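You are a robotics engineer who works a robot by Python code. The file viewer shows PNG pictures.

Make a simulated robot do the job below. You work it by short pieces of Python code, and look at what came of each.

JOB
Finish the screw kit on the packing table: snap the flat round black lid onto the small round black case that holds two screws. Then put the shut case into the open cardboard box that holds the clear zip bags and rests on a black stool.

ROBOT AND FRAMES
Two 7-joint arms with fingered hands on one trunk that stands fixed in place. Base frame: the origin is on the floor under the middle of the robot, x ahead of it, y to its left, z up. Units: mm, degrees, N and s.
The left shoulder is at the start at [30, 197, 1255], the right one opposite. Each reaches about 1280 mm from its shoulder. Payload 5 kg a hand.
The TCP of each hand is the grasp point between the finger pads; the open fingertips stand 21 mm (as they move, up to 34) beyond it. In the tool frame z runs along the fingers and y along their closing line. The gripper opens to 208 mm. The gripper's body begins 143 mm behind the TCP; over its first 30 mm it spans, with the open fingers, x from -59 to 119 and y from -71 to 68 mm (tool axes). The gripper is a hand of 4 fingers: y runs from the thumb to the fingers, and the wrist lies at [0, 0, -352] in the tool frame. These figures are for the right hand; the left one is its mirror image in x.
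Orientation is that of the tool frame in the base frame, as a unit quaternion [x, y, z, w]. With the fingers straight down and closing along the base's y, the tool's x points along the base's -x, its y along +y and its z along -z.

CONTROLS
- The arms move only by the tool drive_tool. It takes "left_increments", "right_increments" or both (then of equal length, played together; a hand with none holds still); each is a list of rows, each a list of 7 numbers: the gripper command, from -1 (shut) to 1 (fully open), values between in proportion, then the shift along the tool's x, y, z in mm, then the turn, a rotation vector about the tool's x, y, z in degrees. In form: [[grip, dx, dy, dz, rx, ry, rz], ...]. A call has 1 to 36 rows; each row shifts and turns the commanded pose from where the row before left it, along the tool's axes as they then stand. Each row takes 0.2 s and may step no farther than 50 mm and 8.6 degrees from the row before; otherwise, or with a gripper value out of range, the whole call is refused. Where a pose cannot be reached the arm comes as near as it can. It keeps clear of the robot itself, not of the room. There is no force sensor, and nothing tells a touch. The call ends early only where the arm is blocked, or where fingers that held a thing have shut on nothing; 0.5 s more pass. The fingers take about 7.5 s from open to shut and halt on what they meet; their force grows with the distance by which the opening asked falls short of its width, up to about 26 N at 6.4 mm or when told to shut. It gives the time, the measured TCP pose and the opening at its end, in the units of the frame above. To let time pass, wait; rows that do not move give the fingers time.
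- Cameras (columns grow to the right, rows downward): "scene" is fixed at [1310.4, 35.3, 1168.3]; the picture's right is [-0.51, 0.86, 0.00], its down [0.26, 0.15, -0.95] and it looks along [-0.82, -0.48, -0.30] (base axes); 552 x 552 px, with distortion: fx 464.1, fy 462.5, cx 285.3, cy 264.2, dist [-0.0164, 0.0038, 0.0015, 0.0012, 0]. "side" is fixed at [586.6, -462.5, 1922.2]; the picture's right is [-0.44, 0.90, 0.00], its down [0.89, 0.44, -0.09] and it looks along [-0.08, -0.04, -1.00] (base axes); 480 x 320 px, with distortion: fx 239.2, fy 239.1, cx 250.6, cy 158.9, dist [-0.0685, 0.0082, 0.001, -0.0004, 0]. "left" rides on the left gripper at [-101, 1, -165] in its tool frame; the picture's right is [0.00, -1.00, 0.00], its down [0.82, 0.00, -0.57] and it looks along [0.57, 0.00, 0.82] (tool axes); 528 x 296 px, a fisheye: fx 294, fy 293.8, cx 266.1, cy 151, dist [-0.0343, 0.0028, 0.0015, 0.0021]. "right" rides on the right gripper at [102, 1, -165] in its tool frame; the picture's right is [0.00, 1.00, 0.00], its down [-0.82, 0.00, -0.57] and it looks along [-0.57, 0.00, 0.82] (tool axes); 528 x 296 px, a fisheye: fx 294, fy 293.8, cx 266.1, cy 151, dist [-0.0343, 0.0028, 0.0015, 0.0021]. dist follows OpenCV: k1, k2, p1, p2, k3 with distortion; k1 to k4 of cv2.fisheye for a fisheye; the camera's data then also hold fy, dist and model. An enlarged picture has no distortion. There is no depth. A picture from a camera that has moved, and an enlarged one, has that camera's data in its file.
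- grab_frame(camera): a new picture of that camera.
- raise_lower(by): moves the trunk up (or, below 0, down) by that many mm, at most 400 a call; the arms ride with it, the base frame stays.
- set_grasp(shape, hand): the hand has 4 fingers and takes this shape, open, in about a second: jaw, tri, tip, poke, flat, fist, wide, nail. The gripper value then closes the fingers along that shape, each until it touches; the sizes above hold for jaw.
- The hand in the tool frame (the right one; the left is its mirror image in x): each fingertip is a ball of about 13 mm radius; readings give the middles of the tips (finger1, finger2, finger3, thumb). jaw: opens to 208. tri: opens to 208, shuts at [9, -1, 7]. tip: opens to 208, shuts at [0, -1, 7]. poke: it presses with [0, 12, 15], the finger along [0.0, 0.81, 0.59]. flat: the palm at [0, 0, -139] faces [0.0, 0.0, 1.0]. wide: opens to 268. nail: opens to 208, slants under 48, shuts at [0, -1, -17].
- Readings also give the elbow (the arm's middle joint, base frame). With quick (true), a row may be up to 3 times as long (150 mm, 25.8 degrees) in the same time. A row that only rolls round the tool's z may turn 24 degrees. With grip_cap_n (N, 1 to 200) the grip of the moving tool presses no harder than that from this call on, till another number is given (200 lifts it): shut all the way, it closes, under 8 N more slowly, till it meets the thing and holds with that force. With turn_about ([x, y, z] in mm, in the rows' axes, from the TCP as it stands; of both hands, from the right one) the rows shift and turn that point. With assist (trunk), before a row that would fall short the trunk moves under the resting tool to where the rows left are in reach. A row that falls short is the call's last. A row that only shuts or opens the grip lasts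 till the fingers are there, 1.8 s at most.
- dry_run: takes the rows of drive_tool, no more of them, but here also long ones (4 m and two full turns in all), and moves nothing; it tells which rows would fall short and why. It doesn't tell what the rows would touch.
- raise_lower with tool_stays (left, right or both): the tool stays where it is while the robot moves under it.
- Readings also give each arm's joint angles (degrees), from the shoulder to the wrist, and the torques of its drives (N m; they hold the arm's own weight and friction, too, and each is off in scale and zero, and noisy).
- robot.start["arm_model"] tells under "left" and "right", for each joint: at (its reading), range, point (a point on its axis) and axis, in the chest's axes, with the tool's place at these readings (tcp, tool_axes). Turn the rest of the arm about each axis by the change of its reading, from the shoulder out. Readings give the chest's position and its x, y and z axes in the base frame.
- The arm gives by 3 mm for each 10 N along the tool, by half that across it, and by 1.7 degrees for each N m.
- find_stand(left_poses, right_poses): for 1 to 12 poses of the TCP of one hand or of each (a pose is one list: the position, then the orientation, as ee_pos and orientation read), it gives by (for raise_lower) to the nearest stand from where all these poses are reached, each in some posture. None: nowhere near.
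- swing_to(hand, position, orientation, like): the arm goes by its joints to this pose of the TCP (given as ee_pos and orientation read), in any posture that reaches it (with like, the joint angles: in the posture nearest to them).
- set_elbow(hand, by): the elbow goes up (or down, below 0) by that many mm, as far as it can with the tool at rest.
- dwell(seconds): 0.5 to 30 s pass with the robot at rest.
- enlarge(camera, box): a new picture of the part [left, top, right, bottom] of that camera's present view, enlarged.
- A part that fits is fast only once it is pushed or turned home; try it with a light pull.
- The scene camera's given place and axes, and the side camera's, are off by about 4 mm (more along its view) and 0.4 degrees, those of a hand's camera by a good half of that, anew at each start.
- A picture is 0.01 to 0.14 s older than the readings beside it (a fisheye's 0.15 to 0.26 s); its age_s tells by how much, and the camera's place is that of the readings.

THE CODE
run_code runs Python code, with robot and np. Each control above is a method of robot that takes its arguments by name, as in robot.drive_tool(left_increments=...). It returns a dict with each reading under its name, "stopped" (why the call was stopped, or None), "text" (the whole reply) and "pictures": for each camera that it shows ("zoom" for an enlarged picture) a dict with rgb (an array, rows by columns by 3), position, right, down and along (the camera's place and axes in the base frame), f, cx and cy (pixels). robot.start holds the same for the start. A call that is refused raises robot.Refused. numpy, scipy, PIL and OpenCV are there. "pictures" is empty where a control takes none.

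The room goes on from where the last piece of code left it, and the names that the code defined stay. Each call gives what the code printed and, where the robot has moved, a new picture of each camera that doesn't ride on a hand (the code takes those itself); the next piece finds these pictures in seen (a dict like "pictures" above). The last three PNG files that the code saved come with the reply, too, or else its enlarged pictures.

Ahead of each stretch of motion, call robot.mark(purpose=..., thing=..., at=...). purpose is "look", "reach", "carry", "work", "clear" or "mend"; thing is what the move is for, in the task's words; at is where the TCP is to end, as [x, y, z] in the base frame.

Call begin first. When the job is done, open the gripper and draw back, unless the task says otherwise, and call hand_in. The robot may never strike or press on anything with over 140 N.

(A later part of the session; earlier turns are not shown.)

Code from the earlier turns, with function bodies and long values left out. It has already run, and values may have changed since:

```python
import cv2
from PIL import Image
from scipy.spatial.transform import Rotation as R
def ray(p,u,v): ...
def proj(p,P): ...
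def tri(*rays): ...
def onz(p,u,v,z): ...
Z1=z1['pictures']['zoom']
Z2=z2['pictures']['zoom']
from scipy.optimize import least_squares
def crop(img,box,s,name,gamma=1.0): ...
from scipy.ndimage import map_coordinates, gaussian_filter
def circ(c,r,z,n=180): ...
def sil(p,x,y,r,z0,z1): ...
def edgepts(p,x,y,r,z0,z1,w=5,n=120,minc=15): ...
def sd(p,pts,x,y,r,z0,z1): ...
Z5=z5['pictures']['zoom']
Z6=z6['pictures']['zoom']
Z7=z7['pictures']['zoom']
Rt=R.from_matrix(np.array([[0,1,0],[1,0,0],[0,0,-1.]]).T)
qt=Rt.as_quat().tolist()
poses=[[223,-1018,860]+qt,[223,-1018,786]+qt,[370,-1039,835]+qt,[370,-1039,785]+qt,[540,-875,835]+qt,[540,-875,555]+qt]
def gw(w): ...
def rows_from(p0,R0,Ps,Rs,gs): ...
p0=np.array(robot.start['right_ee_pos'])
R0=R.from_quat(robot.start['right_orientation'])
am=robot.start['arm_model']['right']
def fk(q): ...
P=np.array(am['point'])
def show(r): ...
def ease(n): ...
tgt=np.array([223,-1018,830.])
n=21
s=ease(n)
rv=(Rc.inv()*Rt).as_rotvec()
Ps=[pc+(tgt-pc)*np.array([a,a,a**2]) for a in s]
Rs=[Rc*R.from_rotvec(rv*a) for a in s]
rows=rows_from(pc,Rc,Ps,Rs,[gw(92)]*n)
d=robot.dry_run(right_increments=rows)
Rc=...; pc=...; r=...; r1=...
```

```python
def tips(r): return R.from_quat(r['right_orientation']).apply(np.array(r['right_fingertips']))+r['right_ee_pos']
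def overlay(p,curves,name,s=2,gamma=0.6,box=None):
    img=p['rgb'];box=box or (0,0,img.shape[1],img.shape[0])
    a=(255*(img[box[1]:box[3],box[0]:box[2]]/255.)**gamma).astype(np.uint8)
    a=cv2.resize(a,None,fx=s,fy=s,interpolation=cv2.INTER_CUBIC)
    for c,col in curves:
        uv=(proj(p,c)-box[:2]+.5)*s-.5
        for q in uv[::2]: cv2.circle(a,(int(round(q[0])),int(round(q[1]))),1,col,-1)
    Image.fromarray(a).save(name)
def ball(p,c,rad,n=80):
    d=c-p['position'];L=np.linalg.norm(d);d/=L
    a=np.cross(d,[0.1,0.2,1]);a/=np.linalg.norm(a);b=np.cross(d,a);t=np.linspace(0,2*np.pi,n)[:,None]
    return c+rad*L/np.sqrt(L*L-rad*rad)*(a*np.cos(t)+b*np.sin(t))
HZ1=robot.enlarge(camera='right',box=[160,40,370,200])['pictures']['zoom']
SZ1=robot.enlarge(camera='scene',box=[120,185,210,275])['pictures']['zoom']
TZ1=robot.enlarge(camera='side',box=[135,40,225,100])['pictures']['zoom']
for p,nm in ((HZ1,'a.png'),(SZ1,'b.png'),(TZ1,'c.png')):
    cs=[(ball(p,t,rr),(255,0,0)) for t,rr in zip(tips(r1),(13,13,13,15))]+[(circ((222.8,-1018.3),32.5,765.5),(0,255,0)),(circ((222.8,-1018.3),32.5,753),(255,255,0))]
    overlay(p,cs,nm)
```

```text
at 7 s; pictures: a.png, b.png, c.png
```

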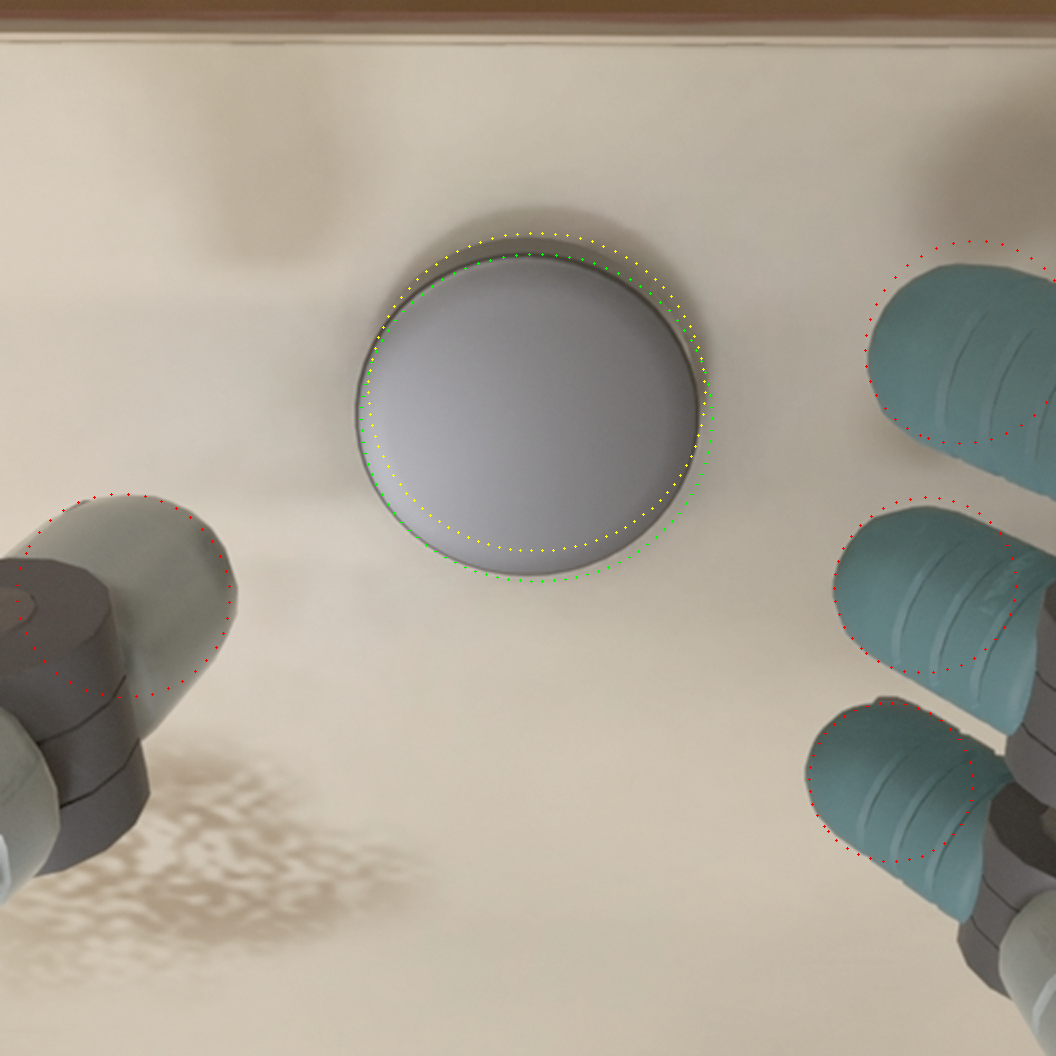

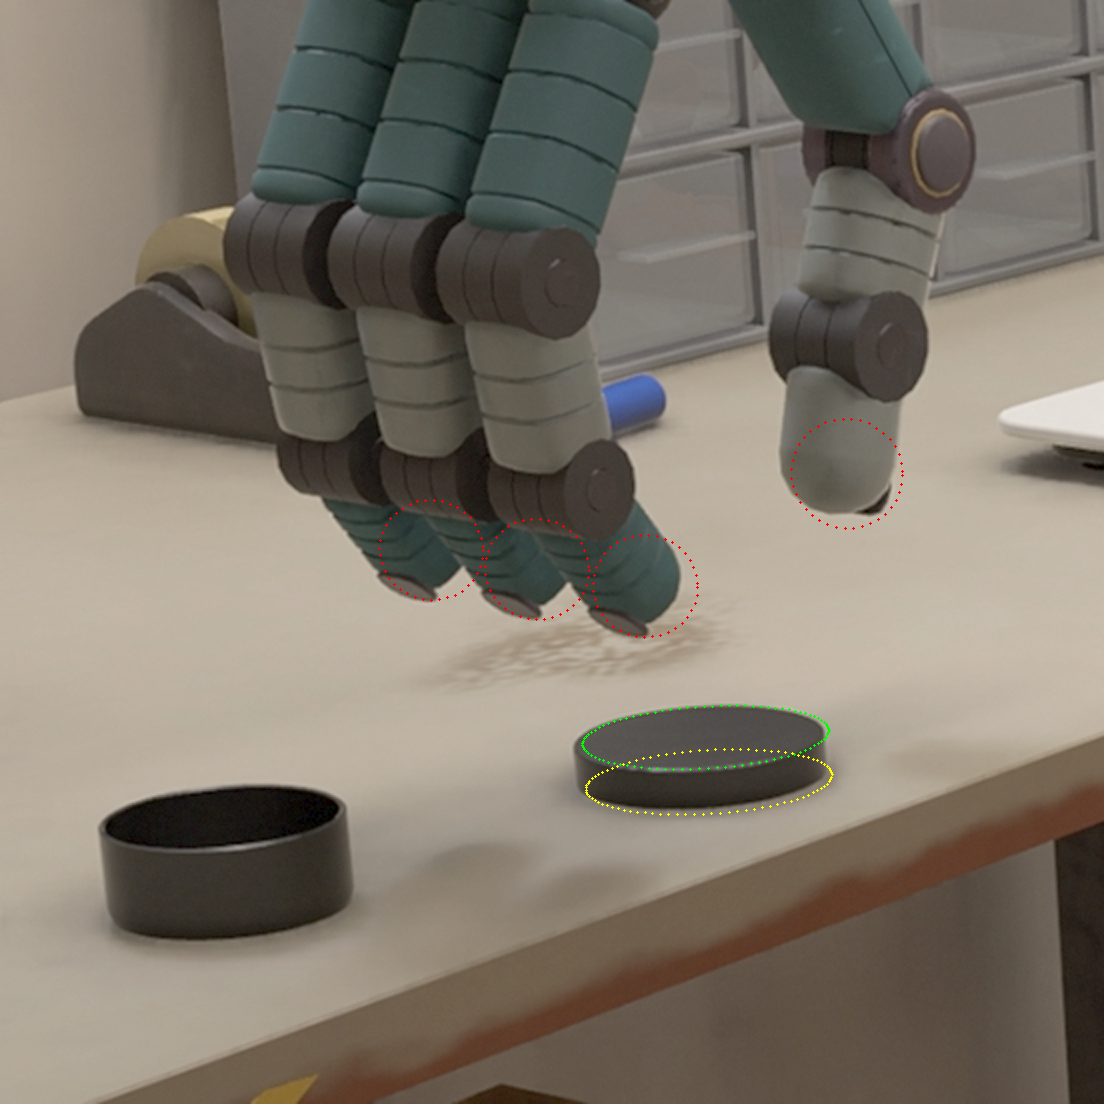

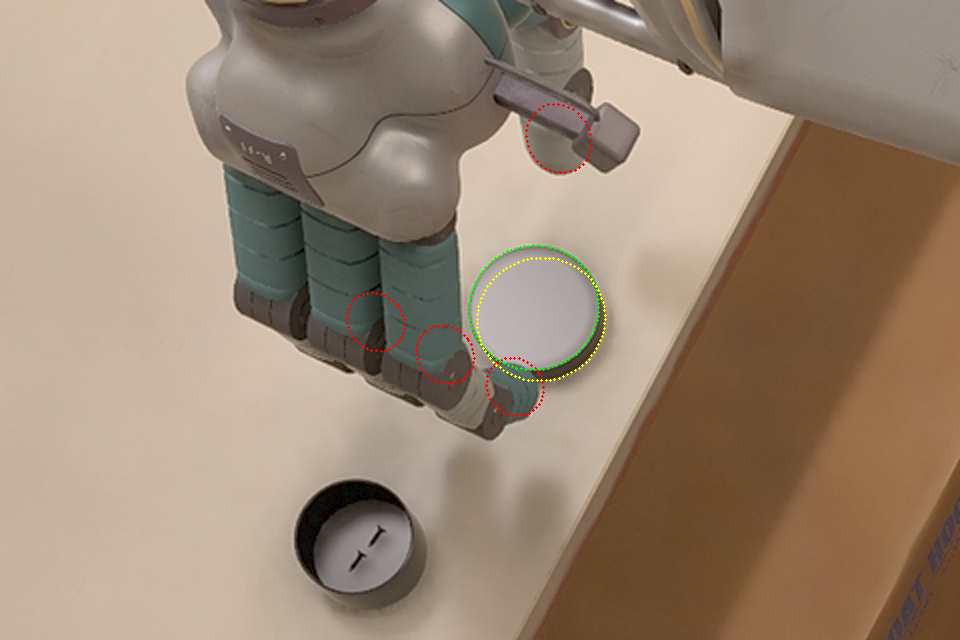

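```python
def go(r,tgt,n,g,Rtg=None,**kw):
    p=np.array(r['right_ee_pos']);Rm=R.from_quat(r['right_orientation']);s=ease(n)
    rv=np.zeros(3) if Rtg is None else (Rm.inv()*Rtg).as_rotvec()
    rows=rows_from(p,Rm,[p+(np.array(tgt)-p)*a for a in s],[Rm*R.from_rotvec(rv*a) for a in s],[g]*n)
    return robot.drive_tool(right_increments=rows,**kw)
robot.mark(purpose='reach',thing='flat round black lid',at=[221.7,-1018,774.5])
r=go(r,[221.7,-1018,774.5],7,gw(78));show(r);r2=r
HZ2=robot.enlarge(camera='right',box=[170,50,360,200])['pictures']['zoom']
SZ2=robot.enlarge(camera='scene',box=[120,195,210,285])['pictures']['zoom']
for p,nm in ((HZ2,'a.png'),(SZ2,'b.png')):
    cs=[(ball(p,t,rr),(255,0,0)) for t,rr in zip(tips(r),(13,13,13,15))]+[(circ((221.5,-1018),32.5,764),(0,255,0))]
    overlay(p,cs if p is HZ2 else [],nm)
```

```text
stopped None t 8.9
right_ee_pos [221.2, -1017.1, 774.3]
right_orientation [0.706, 0.708, -0.002, -0.001]
right_width 77.2
right_fingertips [[36.9, 52.1, 7.9], [0.0, 52.6, 7.7], [-36.2, 52.0, 8.6], [-0.1, -54.4, 6.8]]
right_joint angles [51.3, 53.1, -56.0, 60.5, 44.7, 64.6, -98.7]
right_joint torques [-5.79, -64.09, -12.74, -13.75, 0.07, 0.2, 0.01]
right_elbow [246.9, -600.9, 1290.6]
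chest position [3.6, -4.0, 1152.9]
tips base [[273.2, -980.1, 766.1], [273.8, -1017.0, 766.4], [273.3, -1053.2, 765.5], [166.8, -1017.4, 767.7]]
rot err (base) [-0.08  0.24  0.16]
at 9 s; pictures: scene, side, a.png, b.png
```

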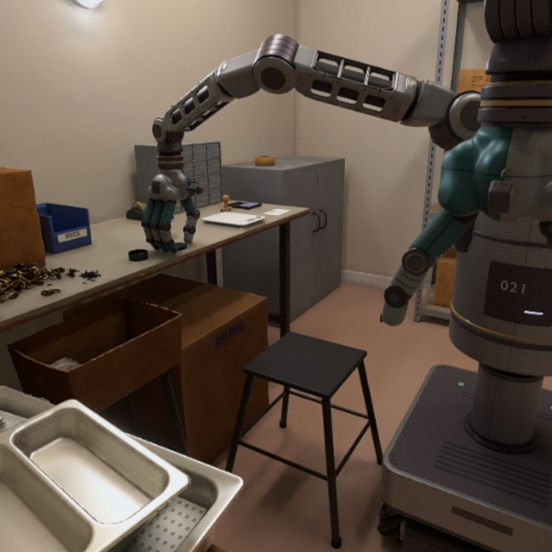

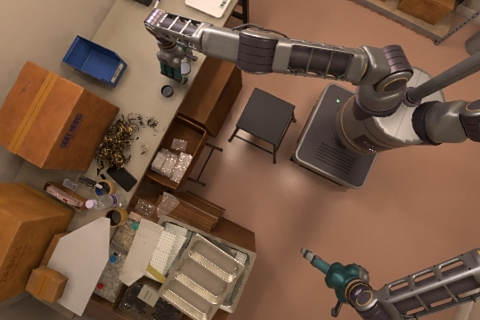

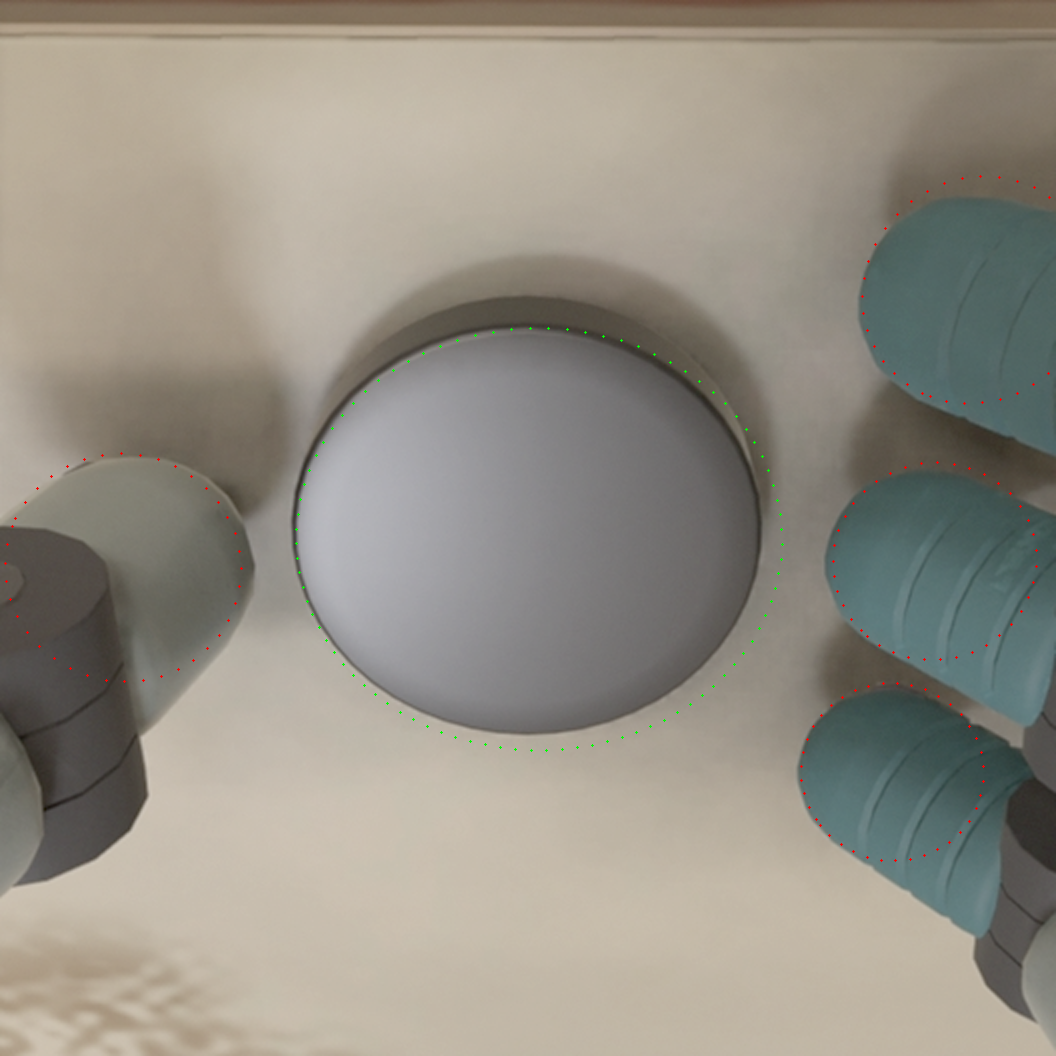

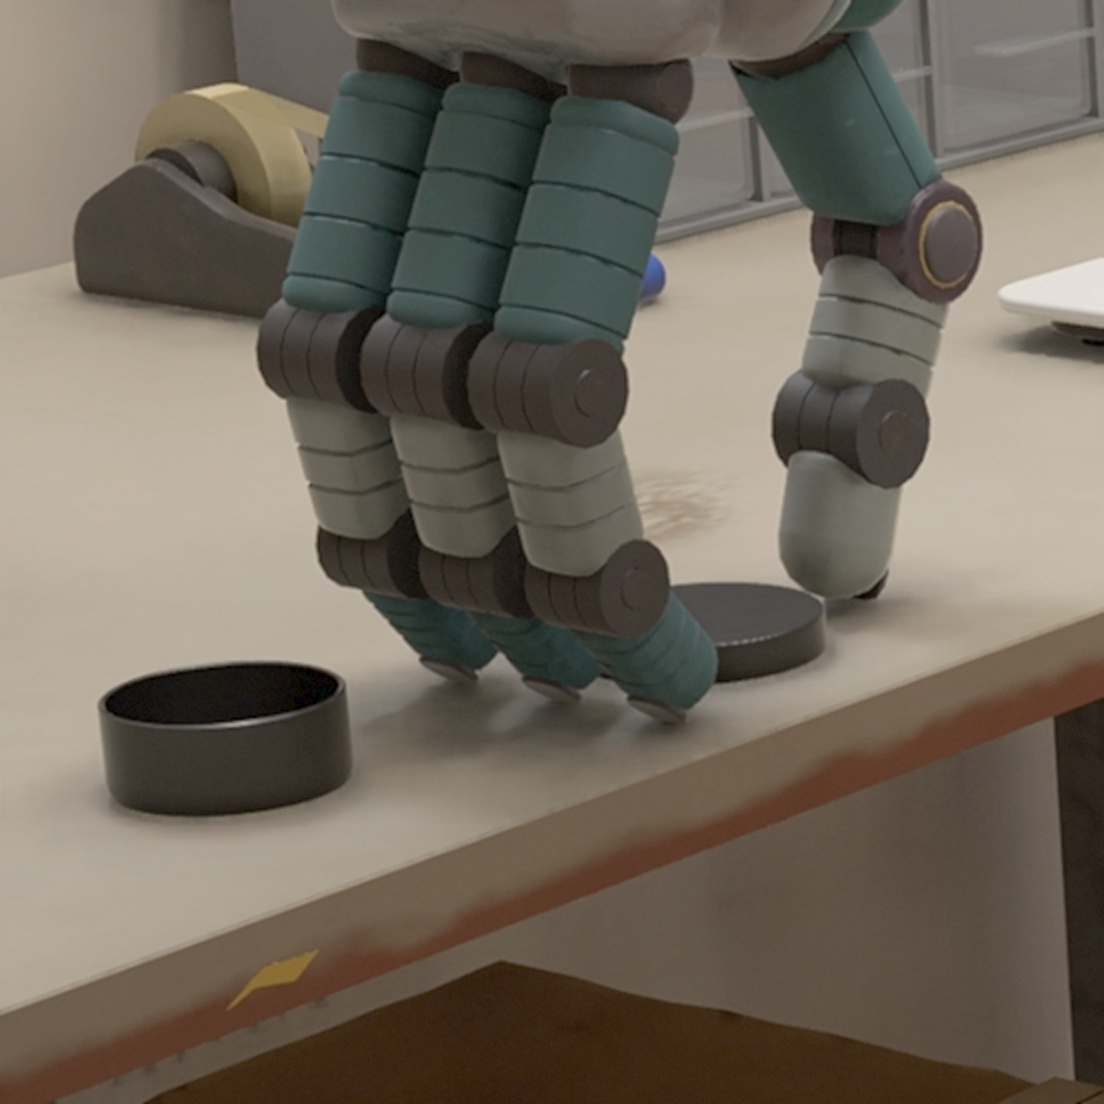

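```python
def ringpts(p,c,rad,z,w=14,n=120,sel=None):
    g=p['rgb'].astype(float).mean(2);uv=proj(p,circ(c,rad,z,n));cen=uv.mean(0);out=[]
    for i,q in enumerate(uv):
        tg=uv[(i+1)%n]-uv[i-1];nn=np.array([tg[1],-tg[0]]);nn/=np.linalg.norm(nn)
        if nn@(q-cen)<0: nn=-nn
        t=np.arange(-w,w+.01,.1)
        v=map_coordinates(g,[q[1]+t*nn[1],q[0]+t*nn[0]],order=3,mode='nearest')
        dv=gaussian_filter(np.gradient(v,t),4);j=np.argmax(dv)
        if dv[j]>8 and (sel is None or sel(360*i/n)): out.append(q+t[j]*nn)
    return np.array(out)
def fitring(p,pts,rad=None,z=None,x0=(221,-1018,764)):
    def f(q):
        zz=q[2] if z is None else z; rr=rad if z is None else q[2]
        P=np.array([onz(p,u,v,zz) for u,v in pts]);return np.hypot(P[:,0]-q[0],P[:,1]-q[1])-rr
    s=least_squares(f,[x0[0],x0[1],x0[2] if z is None else 32],loss='soft_l1',f_scale=.15);return s.x.round(2),np.std(s.fun).round(2)
for p in (HZ1,HZ2):
    pts=ringpts(p,(220.5,-1017.5),31.7,764,w=8,sel=lambda a:a>170 or a<10)
    print(p['position'],p['along'],len(pts))
    for z in (766,762,758,754): print(z,fitring(p,pts,z=z))
pts=ringpts(Z7,(221,-1017.5),32,763,w=15,sel=lambda a:a>250 or a<20)
for z in (766,762,758,754): print(z,fitring(Z7,pts[pts[:,1]<Z7['rgb'].shape[0]-3],z=z))
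crop(SZ2['rgb'],(170,240,490,400),4,'a.png',0.8)
```

```text
[ 223.3 -915.8  995.3] [-0.004  -0.5753 -0.8179] 67
766 (array([  221.  , -1017.44,    31.83]), np.float64(0.03))
762 (array([  220.96, -1019.22,    32.38]), np.float64(0.03))
758 (array([  220.92, -1020.99,    32.94]), np.float64(0.03))
754 (array([  220.88, -1022.76,    33.49]), np.float64(0.03))
[ 221.9 -915.7  938.2] [-0.0043 -0.5733 -0.8194] 67
766 (array([  219.86, -1015.19,    30.95]), np.float64(0.03))
762 (array([  219.81, -1017.5 ,    31.67]), np.float64(0.03))
758 (array([  219.76, -1019.81,    32.39]), np.float64(0.03))
754 (array([  219.71, -1022.12,    33.11]), np.float64(0.03))
766 (array([  216.05, -1011.95,    28.66]), np.float64(0.0))
762 (array([  219.37, -1015.32,    30.02]), np.float64(0.0))
758 (array([  222.82, -1018.27,    31.83]), np.float64(0.0))
754 (array([  226.35, -1020.91,    33.95]), np.float64(0.0))
at 9 s; pictures: a.png
```

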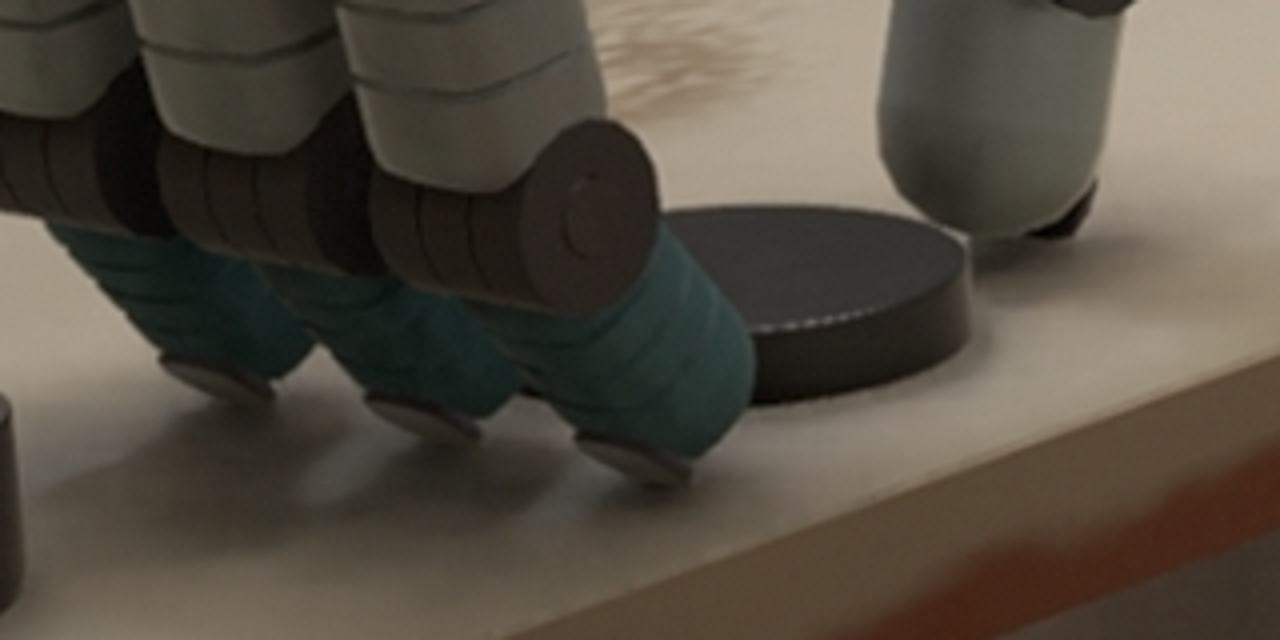

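```python
robot.mark(purpose='reach',thing='flat round black lid',at=[220.2,-1018,770.8])
r=go(r,[220.2,-1018,770.8],2,gw(78));show(r);r3=r
SZ3=robot.enlarge(camera='scene',box=[120,195,210,285])['pictures']['zoom']
HZ3=robot.enlarge(camera='right',box=[170,50,360,200])['pictures']['zoom']
crop(SZ3['rgb'],(170,240,490,400),4,'a.png',0.8)
for p in (HZ2,HZ3):
    pts=ringpts(p,(220,-1018.5),32,760,w=8,sel=lambda a:a>170 or a<10)
    q=fitring(p,pts,rad=32.4);print(q,p['position']-q[0])
```

```text
stopped None t 9.6
right_ee_pos [222.4, -1018.9, 773.5]
right_orientation [0.706, 0.708, -0.001, 0.001]
right_width 77.6
right_fingertips [[36.9, 52.1, 7.9], [0.0, 52.6, 7.7], [-36.2, 52.0, 8.6], [-0.1, -54.4, 6.8]]
right_joint angles [51.6, 53.2, -55.7, 60.3, 44.9, 64.5, -98.9]
right_joint torques [-3.95, -58.01, -11.78, -12.74, -0.06, -0.68, 0.11]
right_elbow [245.3, -600.6, 1291.3]
chest position [4.6, -2.7, 1152.7]
tips base [[274.4, -981.9, 765.5], [275.0, -1018.8, 765.8], [274.5, -1055.0, 765.0], [168.0, -1019.2, 766.7]]
rot err (base) [-0.16  0.    0.16]
(array([  219.76, -1019.84,   757.95]), np.float64(0.03)) [  2.14 104.14 180.25]
(array([  219.21, -1020.05,   760.39]), np.float64(0.03)) [  0.49 103.75 177.11]
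at 10 s; pictures: scene, side, a.png
```

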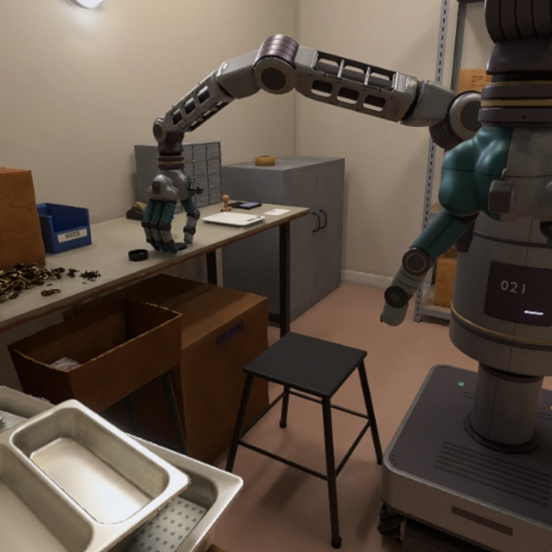

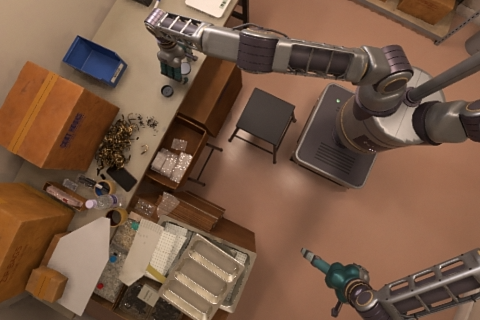

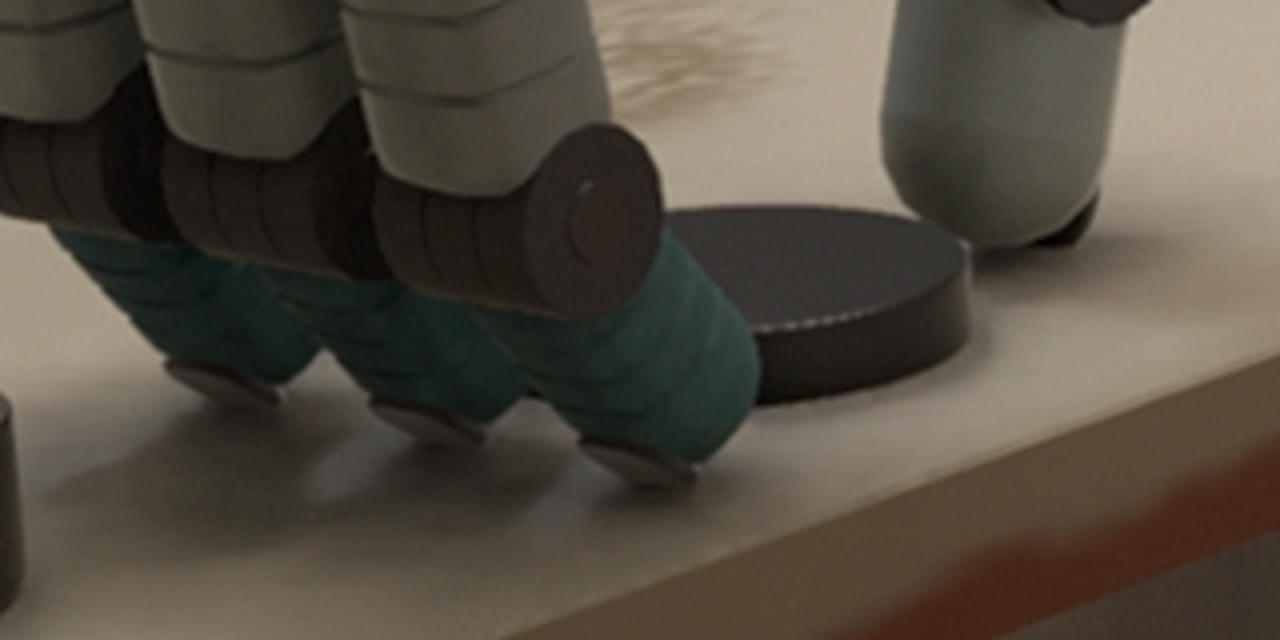

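```python
robot.mark(purpose='reach',thing='flat round black lid',at=[220.5,-1018,772])
r=robot.drive_tool(right_increments=[[-1,0,0,-0.8,0,0,0],[-1,0,0,0,0,0,0]]+[[-1,0,0,0,0,0,0]]*9,grip_cap_n=12);show(r);r4=r
SZ4=robot.enlarge(camera='scene',box=[120,195,210,285])['pictures']['zoom']
HZ4=robot.enlarge(camera='right',box=[170,50,360,200])['pictures']['zoom']
crop(SZ4['rgb'],(170,240,490,400),4,'a.png',0.7)
overlay(HZ4,[],'b.png')
```

```text
stopped None t 15.6
right_ee_pos [220.6, -1019.1, 772.9]
right_orientation [0.706, 0.708, -0.001, 0.0]
right_width 47.8
right_fingertips [[36.8, 14.3, 7.4], [0.0, 43.0, 8.4], [-37.3, 24.8, 7.4], [0.0, -47.2, 5.2]]
right_joint angles [51.6, 53.2, -55.8, 60.2, 44.8, 64.5, -98.7]
right_joint torques [-5.05, -59.42, -11.94, -12.62, -0.11, -0.03, 0.02]
right_elbow [252.8, -601.1, 1287.4]
chest position [4.6, -2.9, 1152.6]
tips base [[234.8, -982.3, 765.4], [263.6, -1019.0, 764.4], [245.5, -1056.3, 765.5], [173.4, -1019.2, 767.8]]
rot err (base) [-0.08  0.08  0.16]
at 16 s; pictures: scene, side, a.png, b.png
```

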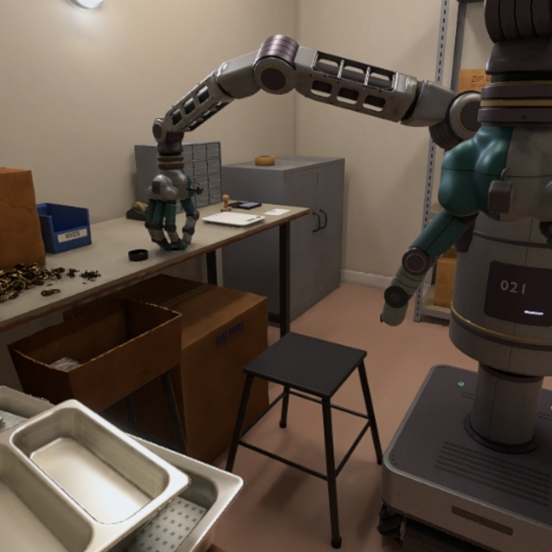

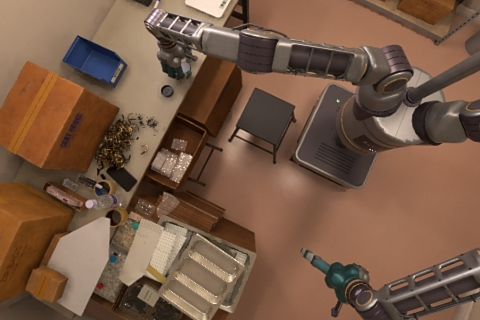

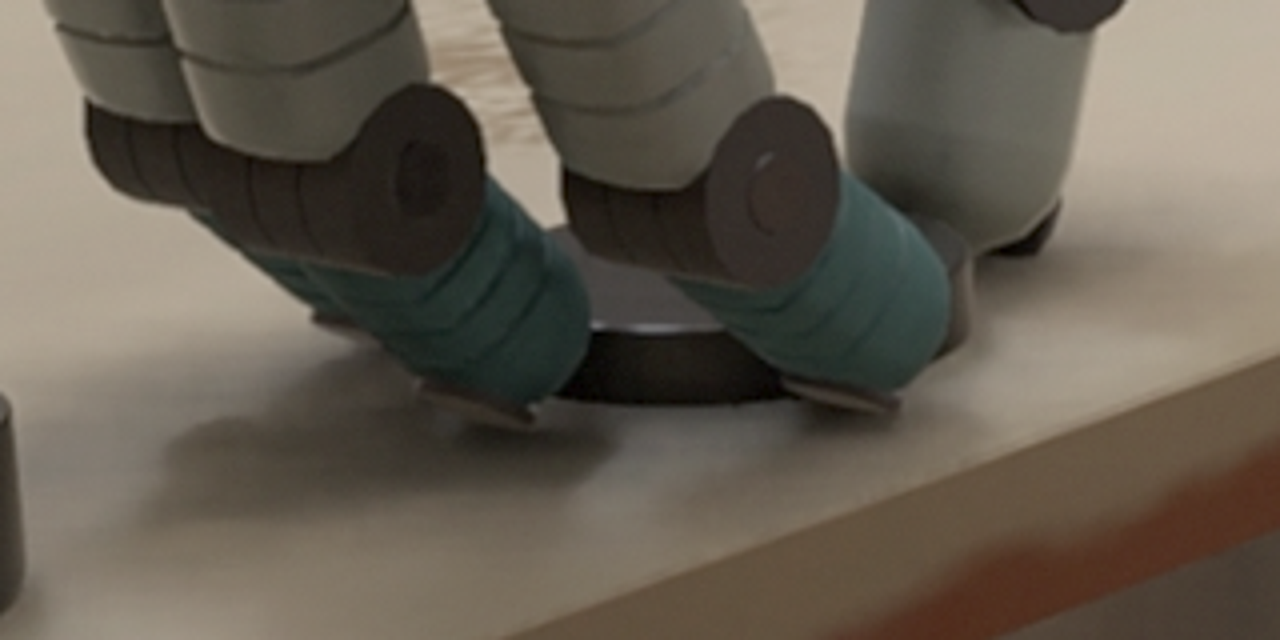

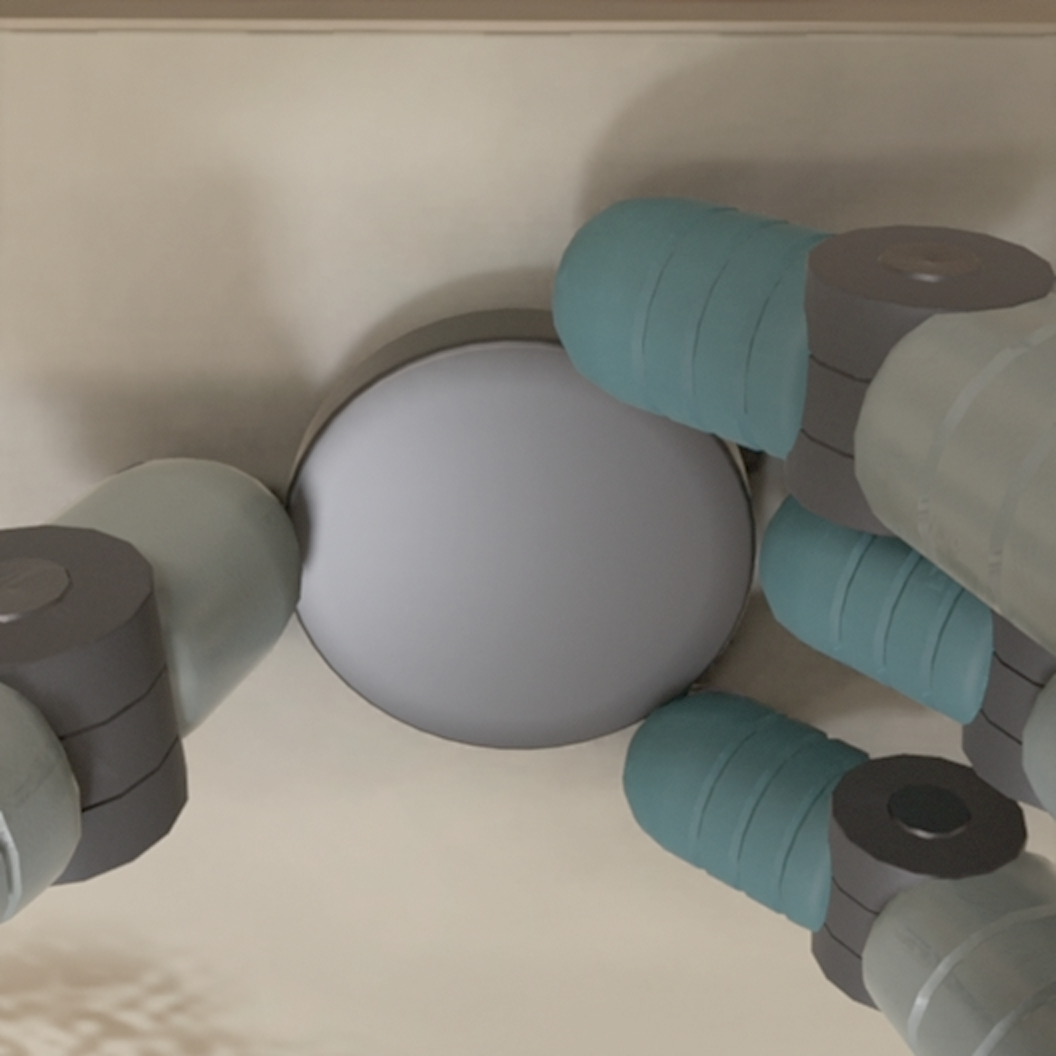

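```python
TZ4=robot.enlarge(camera='side',box=[140,50,220,110])['pictures']['zoom']
def path(r,deltas,g,**kw):
    Rm=R.from_quat(r['right_orientation'])
    gs=g if isinstance(g,list) else [g]*len(deltas)
    rows=rows_from(np.zeros(3),Rm,deltas,[Rm]*len(deltas),gs)
    return robot.drive_tool(right_increments=rows,**kw)
robot.mark(purpose='carry',thing='flat round black lid',at=[368,-1039,813])
s=ease(6)
r=path(r,[np.array([30*a**3,-4*a**3,43*a]) for a in s],-1);show(r);r5=r
HZ5=robot.enlarge(camera='right',box=[170,50,360,200])['pictures']['zoom']
def intool(r,P): return R.from_quat(r['right_orientation']).inv().apply(np.array(P)-r['right_ee_pos'])
def lidfit(p,r):
    c=R.from_quat(r['right_orientation']).apply([-1.5,-2.2,13])+r['right_ee_pos']
    pts=ringpts(p,c,32.4,c[2],w=10,sel=lambda a:205<a<300 or a>330 or a<15)
    q=fitring(p,pts,rad=32.4,x0=c);return q,intool(r,q[0]).round(2),len(pts)
a=lidfit(HZ4,r4);b=lidfit(HZ5,r5);print(a,b)
if np.linalg.norm(a[1]-b[1])<3 and r['stopped'] is None:
    s=ease(8)
    r=path(r,[np.array([117.3,-16.2,-2])*a for a in s],-1);show(r);r6=r
HZ6=robot.enlarge(camera='right',box=[170,50,360,200])['pictures']['zoom']
SZ6=robot.enlarge(camera='scene',box=[95,200,185,290])['pictures']['zoom']
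TZ6=robot.enlarge(camera='side',box=[130,60,210,113])['pictures']['zoom']
print(lidfit(HZ6,r))
overlay(HZ6,[],'a.png');overlay(SZ6,[],'b.png');overlay(TZ6,[],'c.png')
```

```text
stopped stopped in row 5 (right hand): the held thing left the tool; the commanded pose is now the measured one t 16.8
right_ee_pos [239.4, -1022.1, 808.3]
right_orientation [0.707, 0.707, -0.003, -0.001]
right_width 32.6
right_fingertips [[36.3, 8.5, 9.2], [-0.2, 35.9, 8.0], [-37.6, 19.4, 7.4], [0.2, -39.6, 6.1]]
right_joint angles [49.8, 52.2, -58.0, 58.2, 44.3, 67.8, -96.6]
right_joint torques [-4.53, -62.6, -12.9, -13.47, -0.08, 0.22, 0.02]
right_elbow [255.4, -595.7, 1301.6]
chest position [4.9, -3.1, 1152.2]
tips base [[247.8, -985.8, 798.9], [275.3, -1022.3, 800.1], [258.8, -1059.7, 800.9], [199.8, -1021.9, 802.4]]
rot err (base) [-0.16  0.32  0.  ]
Traceback (most recent call last):
  File "code14", line 17, in <module>
    a=lidfit(HZ4,r4);b=lidfit(HZ5,r5);print(a,b)
                       ~~~~~~^^^^^^^^
  File "code14", line 16, in lidfit
    q=fitring(p,pts,rad=32.4,x0=c);return q,intool(r,q[0]).round(2),len(pts)
  File "code11", line 16, in fitring
    s=least_squares(f,[x0[0],x0[1],x0[2] if z is None else 32],loss='soft_l1',f_scale=.15);return s.x.round(2),np.std(s.fun).round(2)
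  File "code11", line 15, in f
    P=np.array([onz(p,u,v,zz) for u,v in pts]);return np.hypot(P[:,0]-q[0],P[:,1]-q[1])-rr
                                                               ~^^^^^
IndexError: too many indices for array: array is 1-dimensional, but 2 were indexed
at 18 s; pictures: scene, side, 049_zoom.png, 051_zoom.png
```

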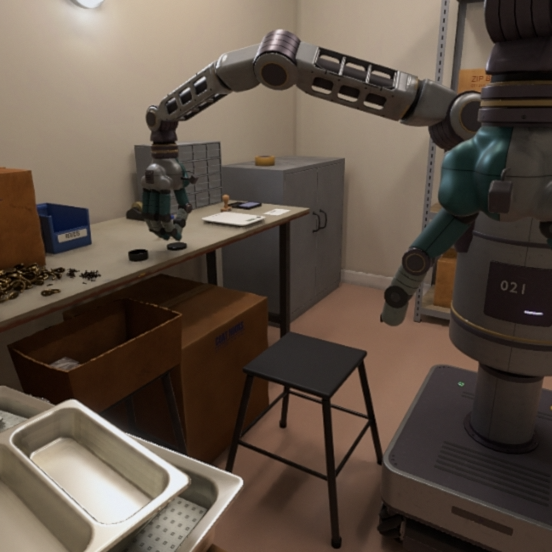

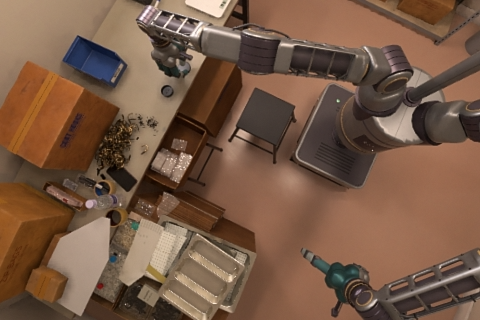

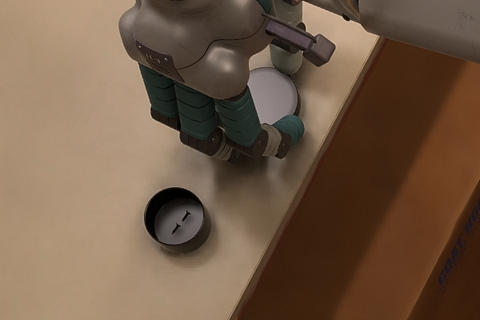

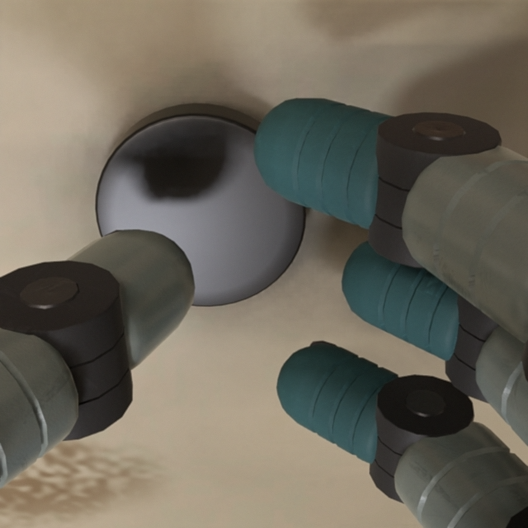

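```python
g=robot.grab_frame(camera='right');print(g['text']);print(g.keys())
HZ6=robot.enlarge(camera='right',box=[170,50,360,200])['pictures']['zoom']
SZ6=robot.enlarge(camera='scene',box=[120,195,210,285])['pictures']['zoom']
TZ6=robot.enlarge(camera='side',box=[140,50,220,110])['pictures']['zoom']
overlay(HZ6,[(circ((219.5,-1020),32.4,760),(0,255,0))],'a.png');overlay(SZ6,[],'b.png');overlay(TZ6,[(circ((222.8,-1018.3),32.5,765.5),(0,255,0))],'c.png')
```

```text
taken
dict_keys(['stopped', 'text', 'taken', 'pictures'])
at 18 s; pictures: a.png, b.png, c.png
```

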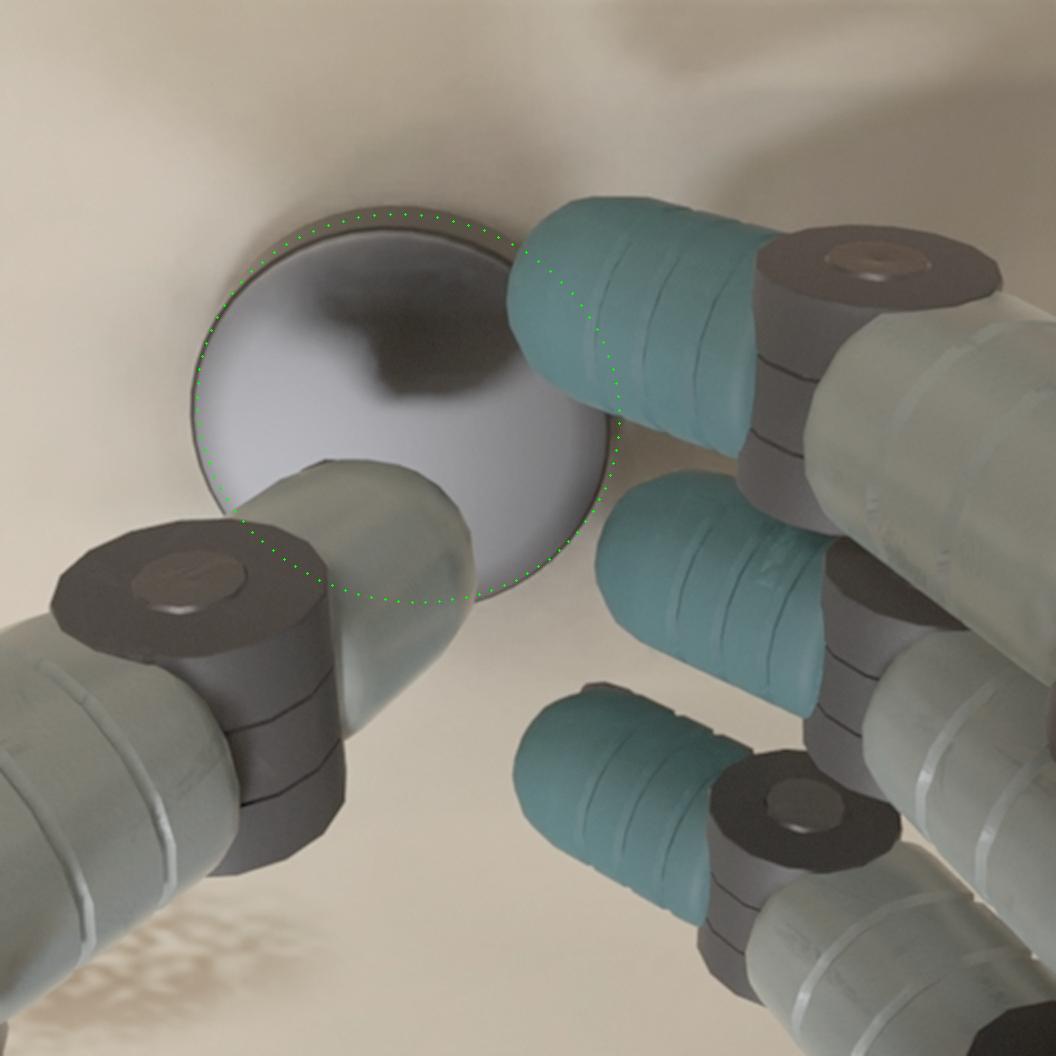

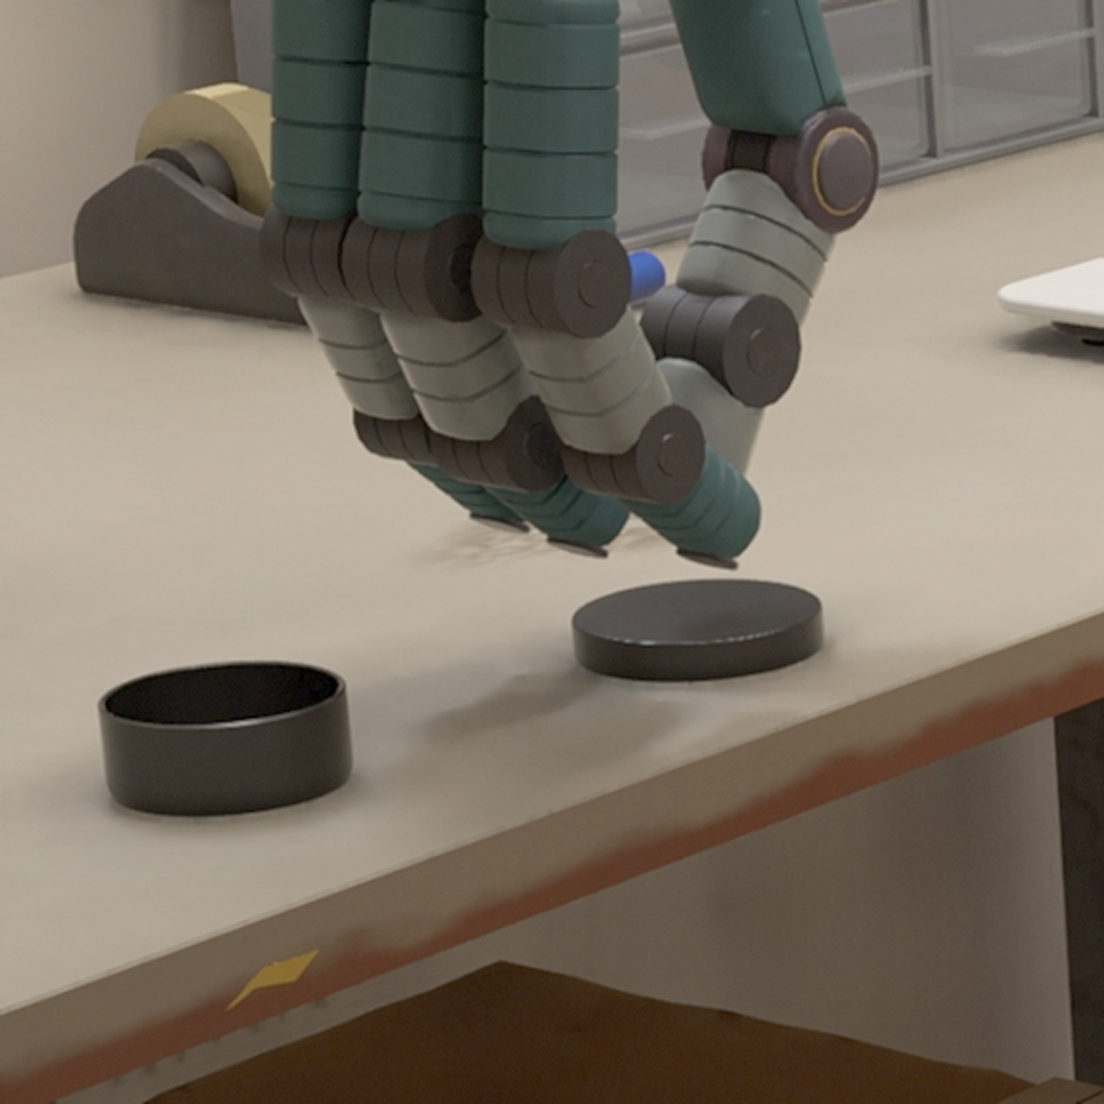

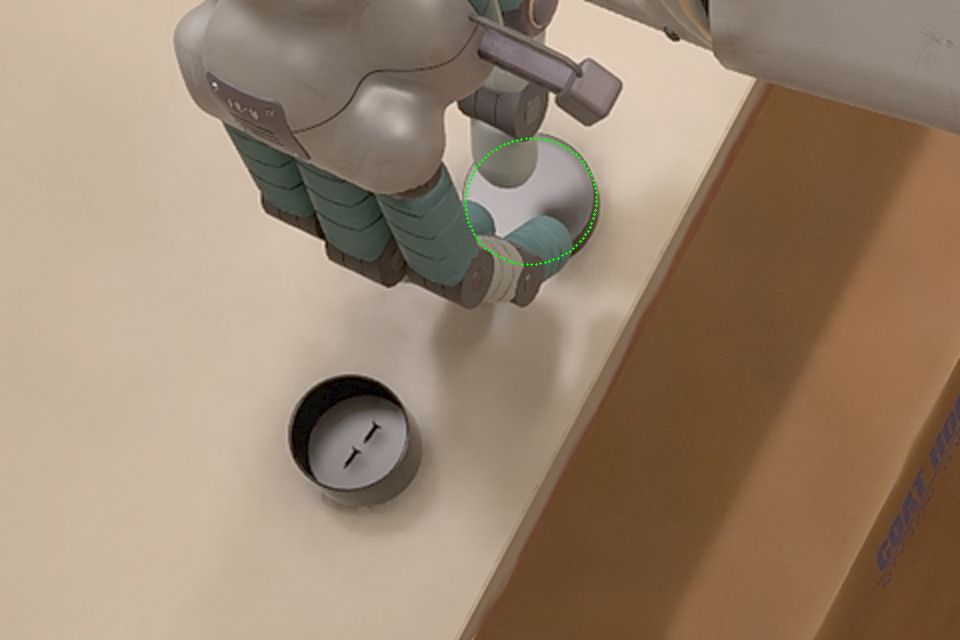

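```python
def ony(p,u,v,y):
    o,d=ray(p,u,v); return o+d*(y-o[1])/d[1]
def cp(u,v): return 170+(u+.5)/4-.5+3.4,240+(v+.5)/4-.5
print('thumb nail',ony(SZ3,*cp(1055,245),-1018),'thumb ball',ony(SZ3,*cp(1000,248),-1018))
print('f2 nail',ony(SZ3,*cp(470,444),-1018),'f1',ony(SZ3,*cp(680,487),-981),'f3',ony(SZ3,*cp(265,406),-1055))
print('closed: thumb nail',ony(SZ4,*cp(1018,254),-1018),'f2',ony(SZ4,*cp(520,429),-1018))
for p in (Z1,SZ6,Z2,TZ6):
    pts=edgepts(p,222,-1019,32.6,754.3,765.5,w=6,minc=8)
    s=least_squares(lambda q:sd(p,pts,q[0],q[1],32.6,754.3,q[2]),[222,-1019,765.5],loss='cauchy',f_scale=.3);print(s.x.round(2),len(pts))
pts=ringpts(HZ6,(218.5,-1021),32.2,760,w=6,sel=lambda a:(150<a<205) or (300<a<355))
print(fitring(HZ6,pts,rad=32.4),fitring(HZ6,pts,z=760))
crop(SZ4['rgb'],(360,250,460,350),10,'a.png',0.6);crop(SZ4['rgb'],(250,280,350,380),10,'b.png',0.5)
```

```text
thumb nail [  157.00725182 -1018.           753.31903479] thumb ball [  168.15222725 -1018.           755.49314622]
f2 nail [  271.27291151 -1018.           752.90308217] f1 [ 271.27735998 -981.          752.53756495] f3 [  271.32266002 -1055.           752.72973583]
closed: thumb nail [  164.6114658  -1018.           753.79804685] f2 [  262.06662736 -1018.           752.66715608]
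[  222.94 -1020.76   765.27] 120
[  220.47 -1023.77   765.28] 120
[  222.99 -1018.     766.06] 120
[  220.52 -1020.75   766.35] 86
(array([  218.16, -1021.85,   760.11]), np.float64(0.03)) (array([  218.15, -1021.9 ,    32.42]), np.float64(0.03))
at 18 s; pictures: a.png, b.png
```

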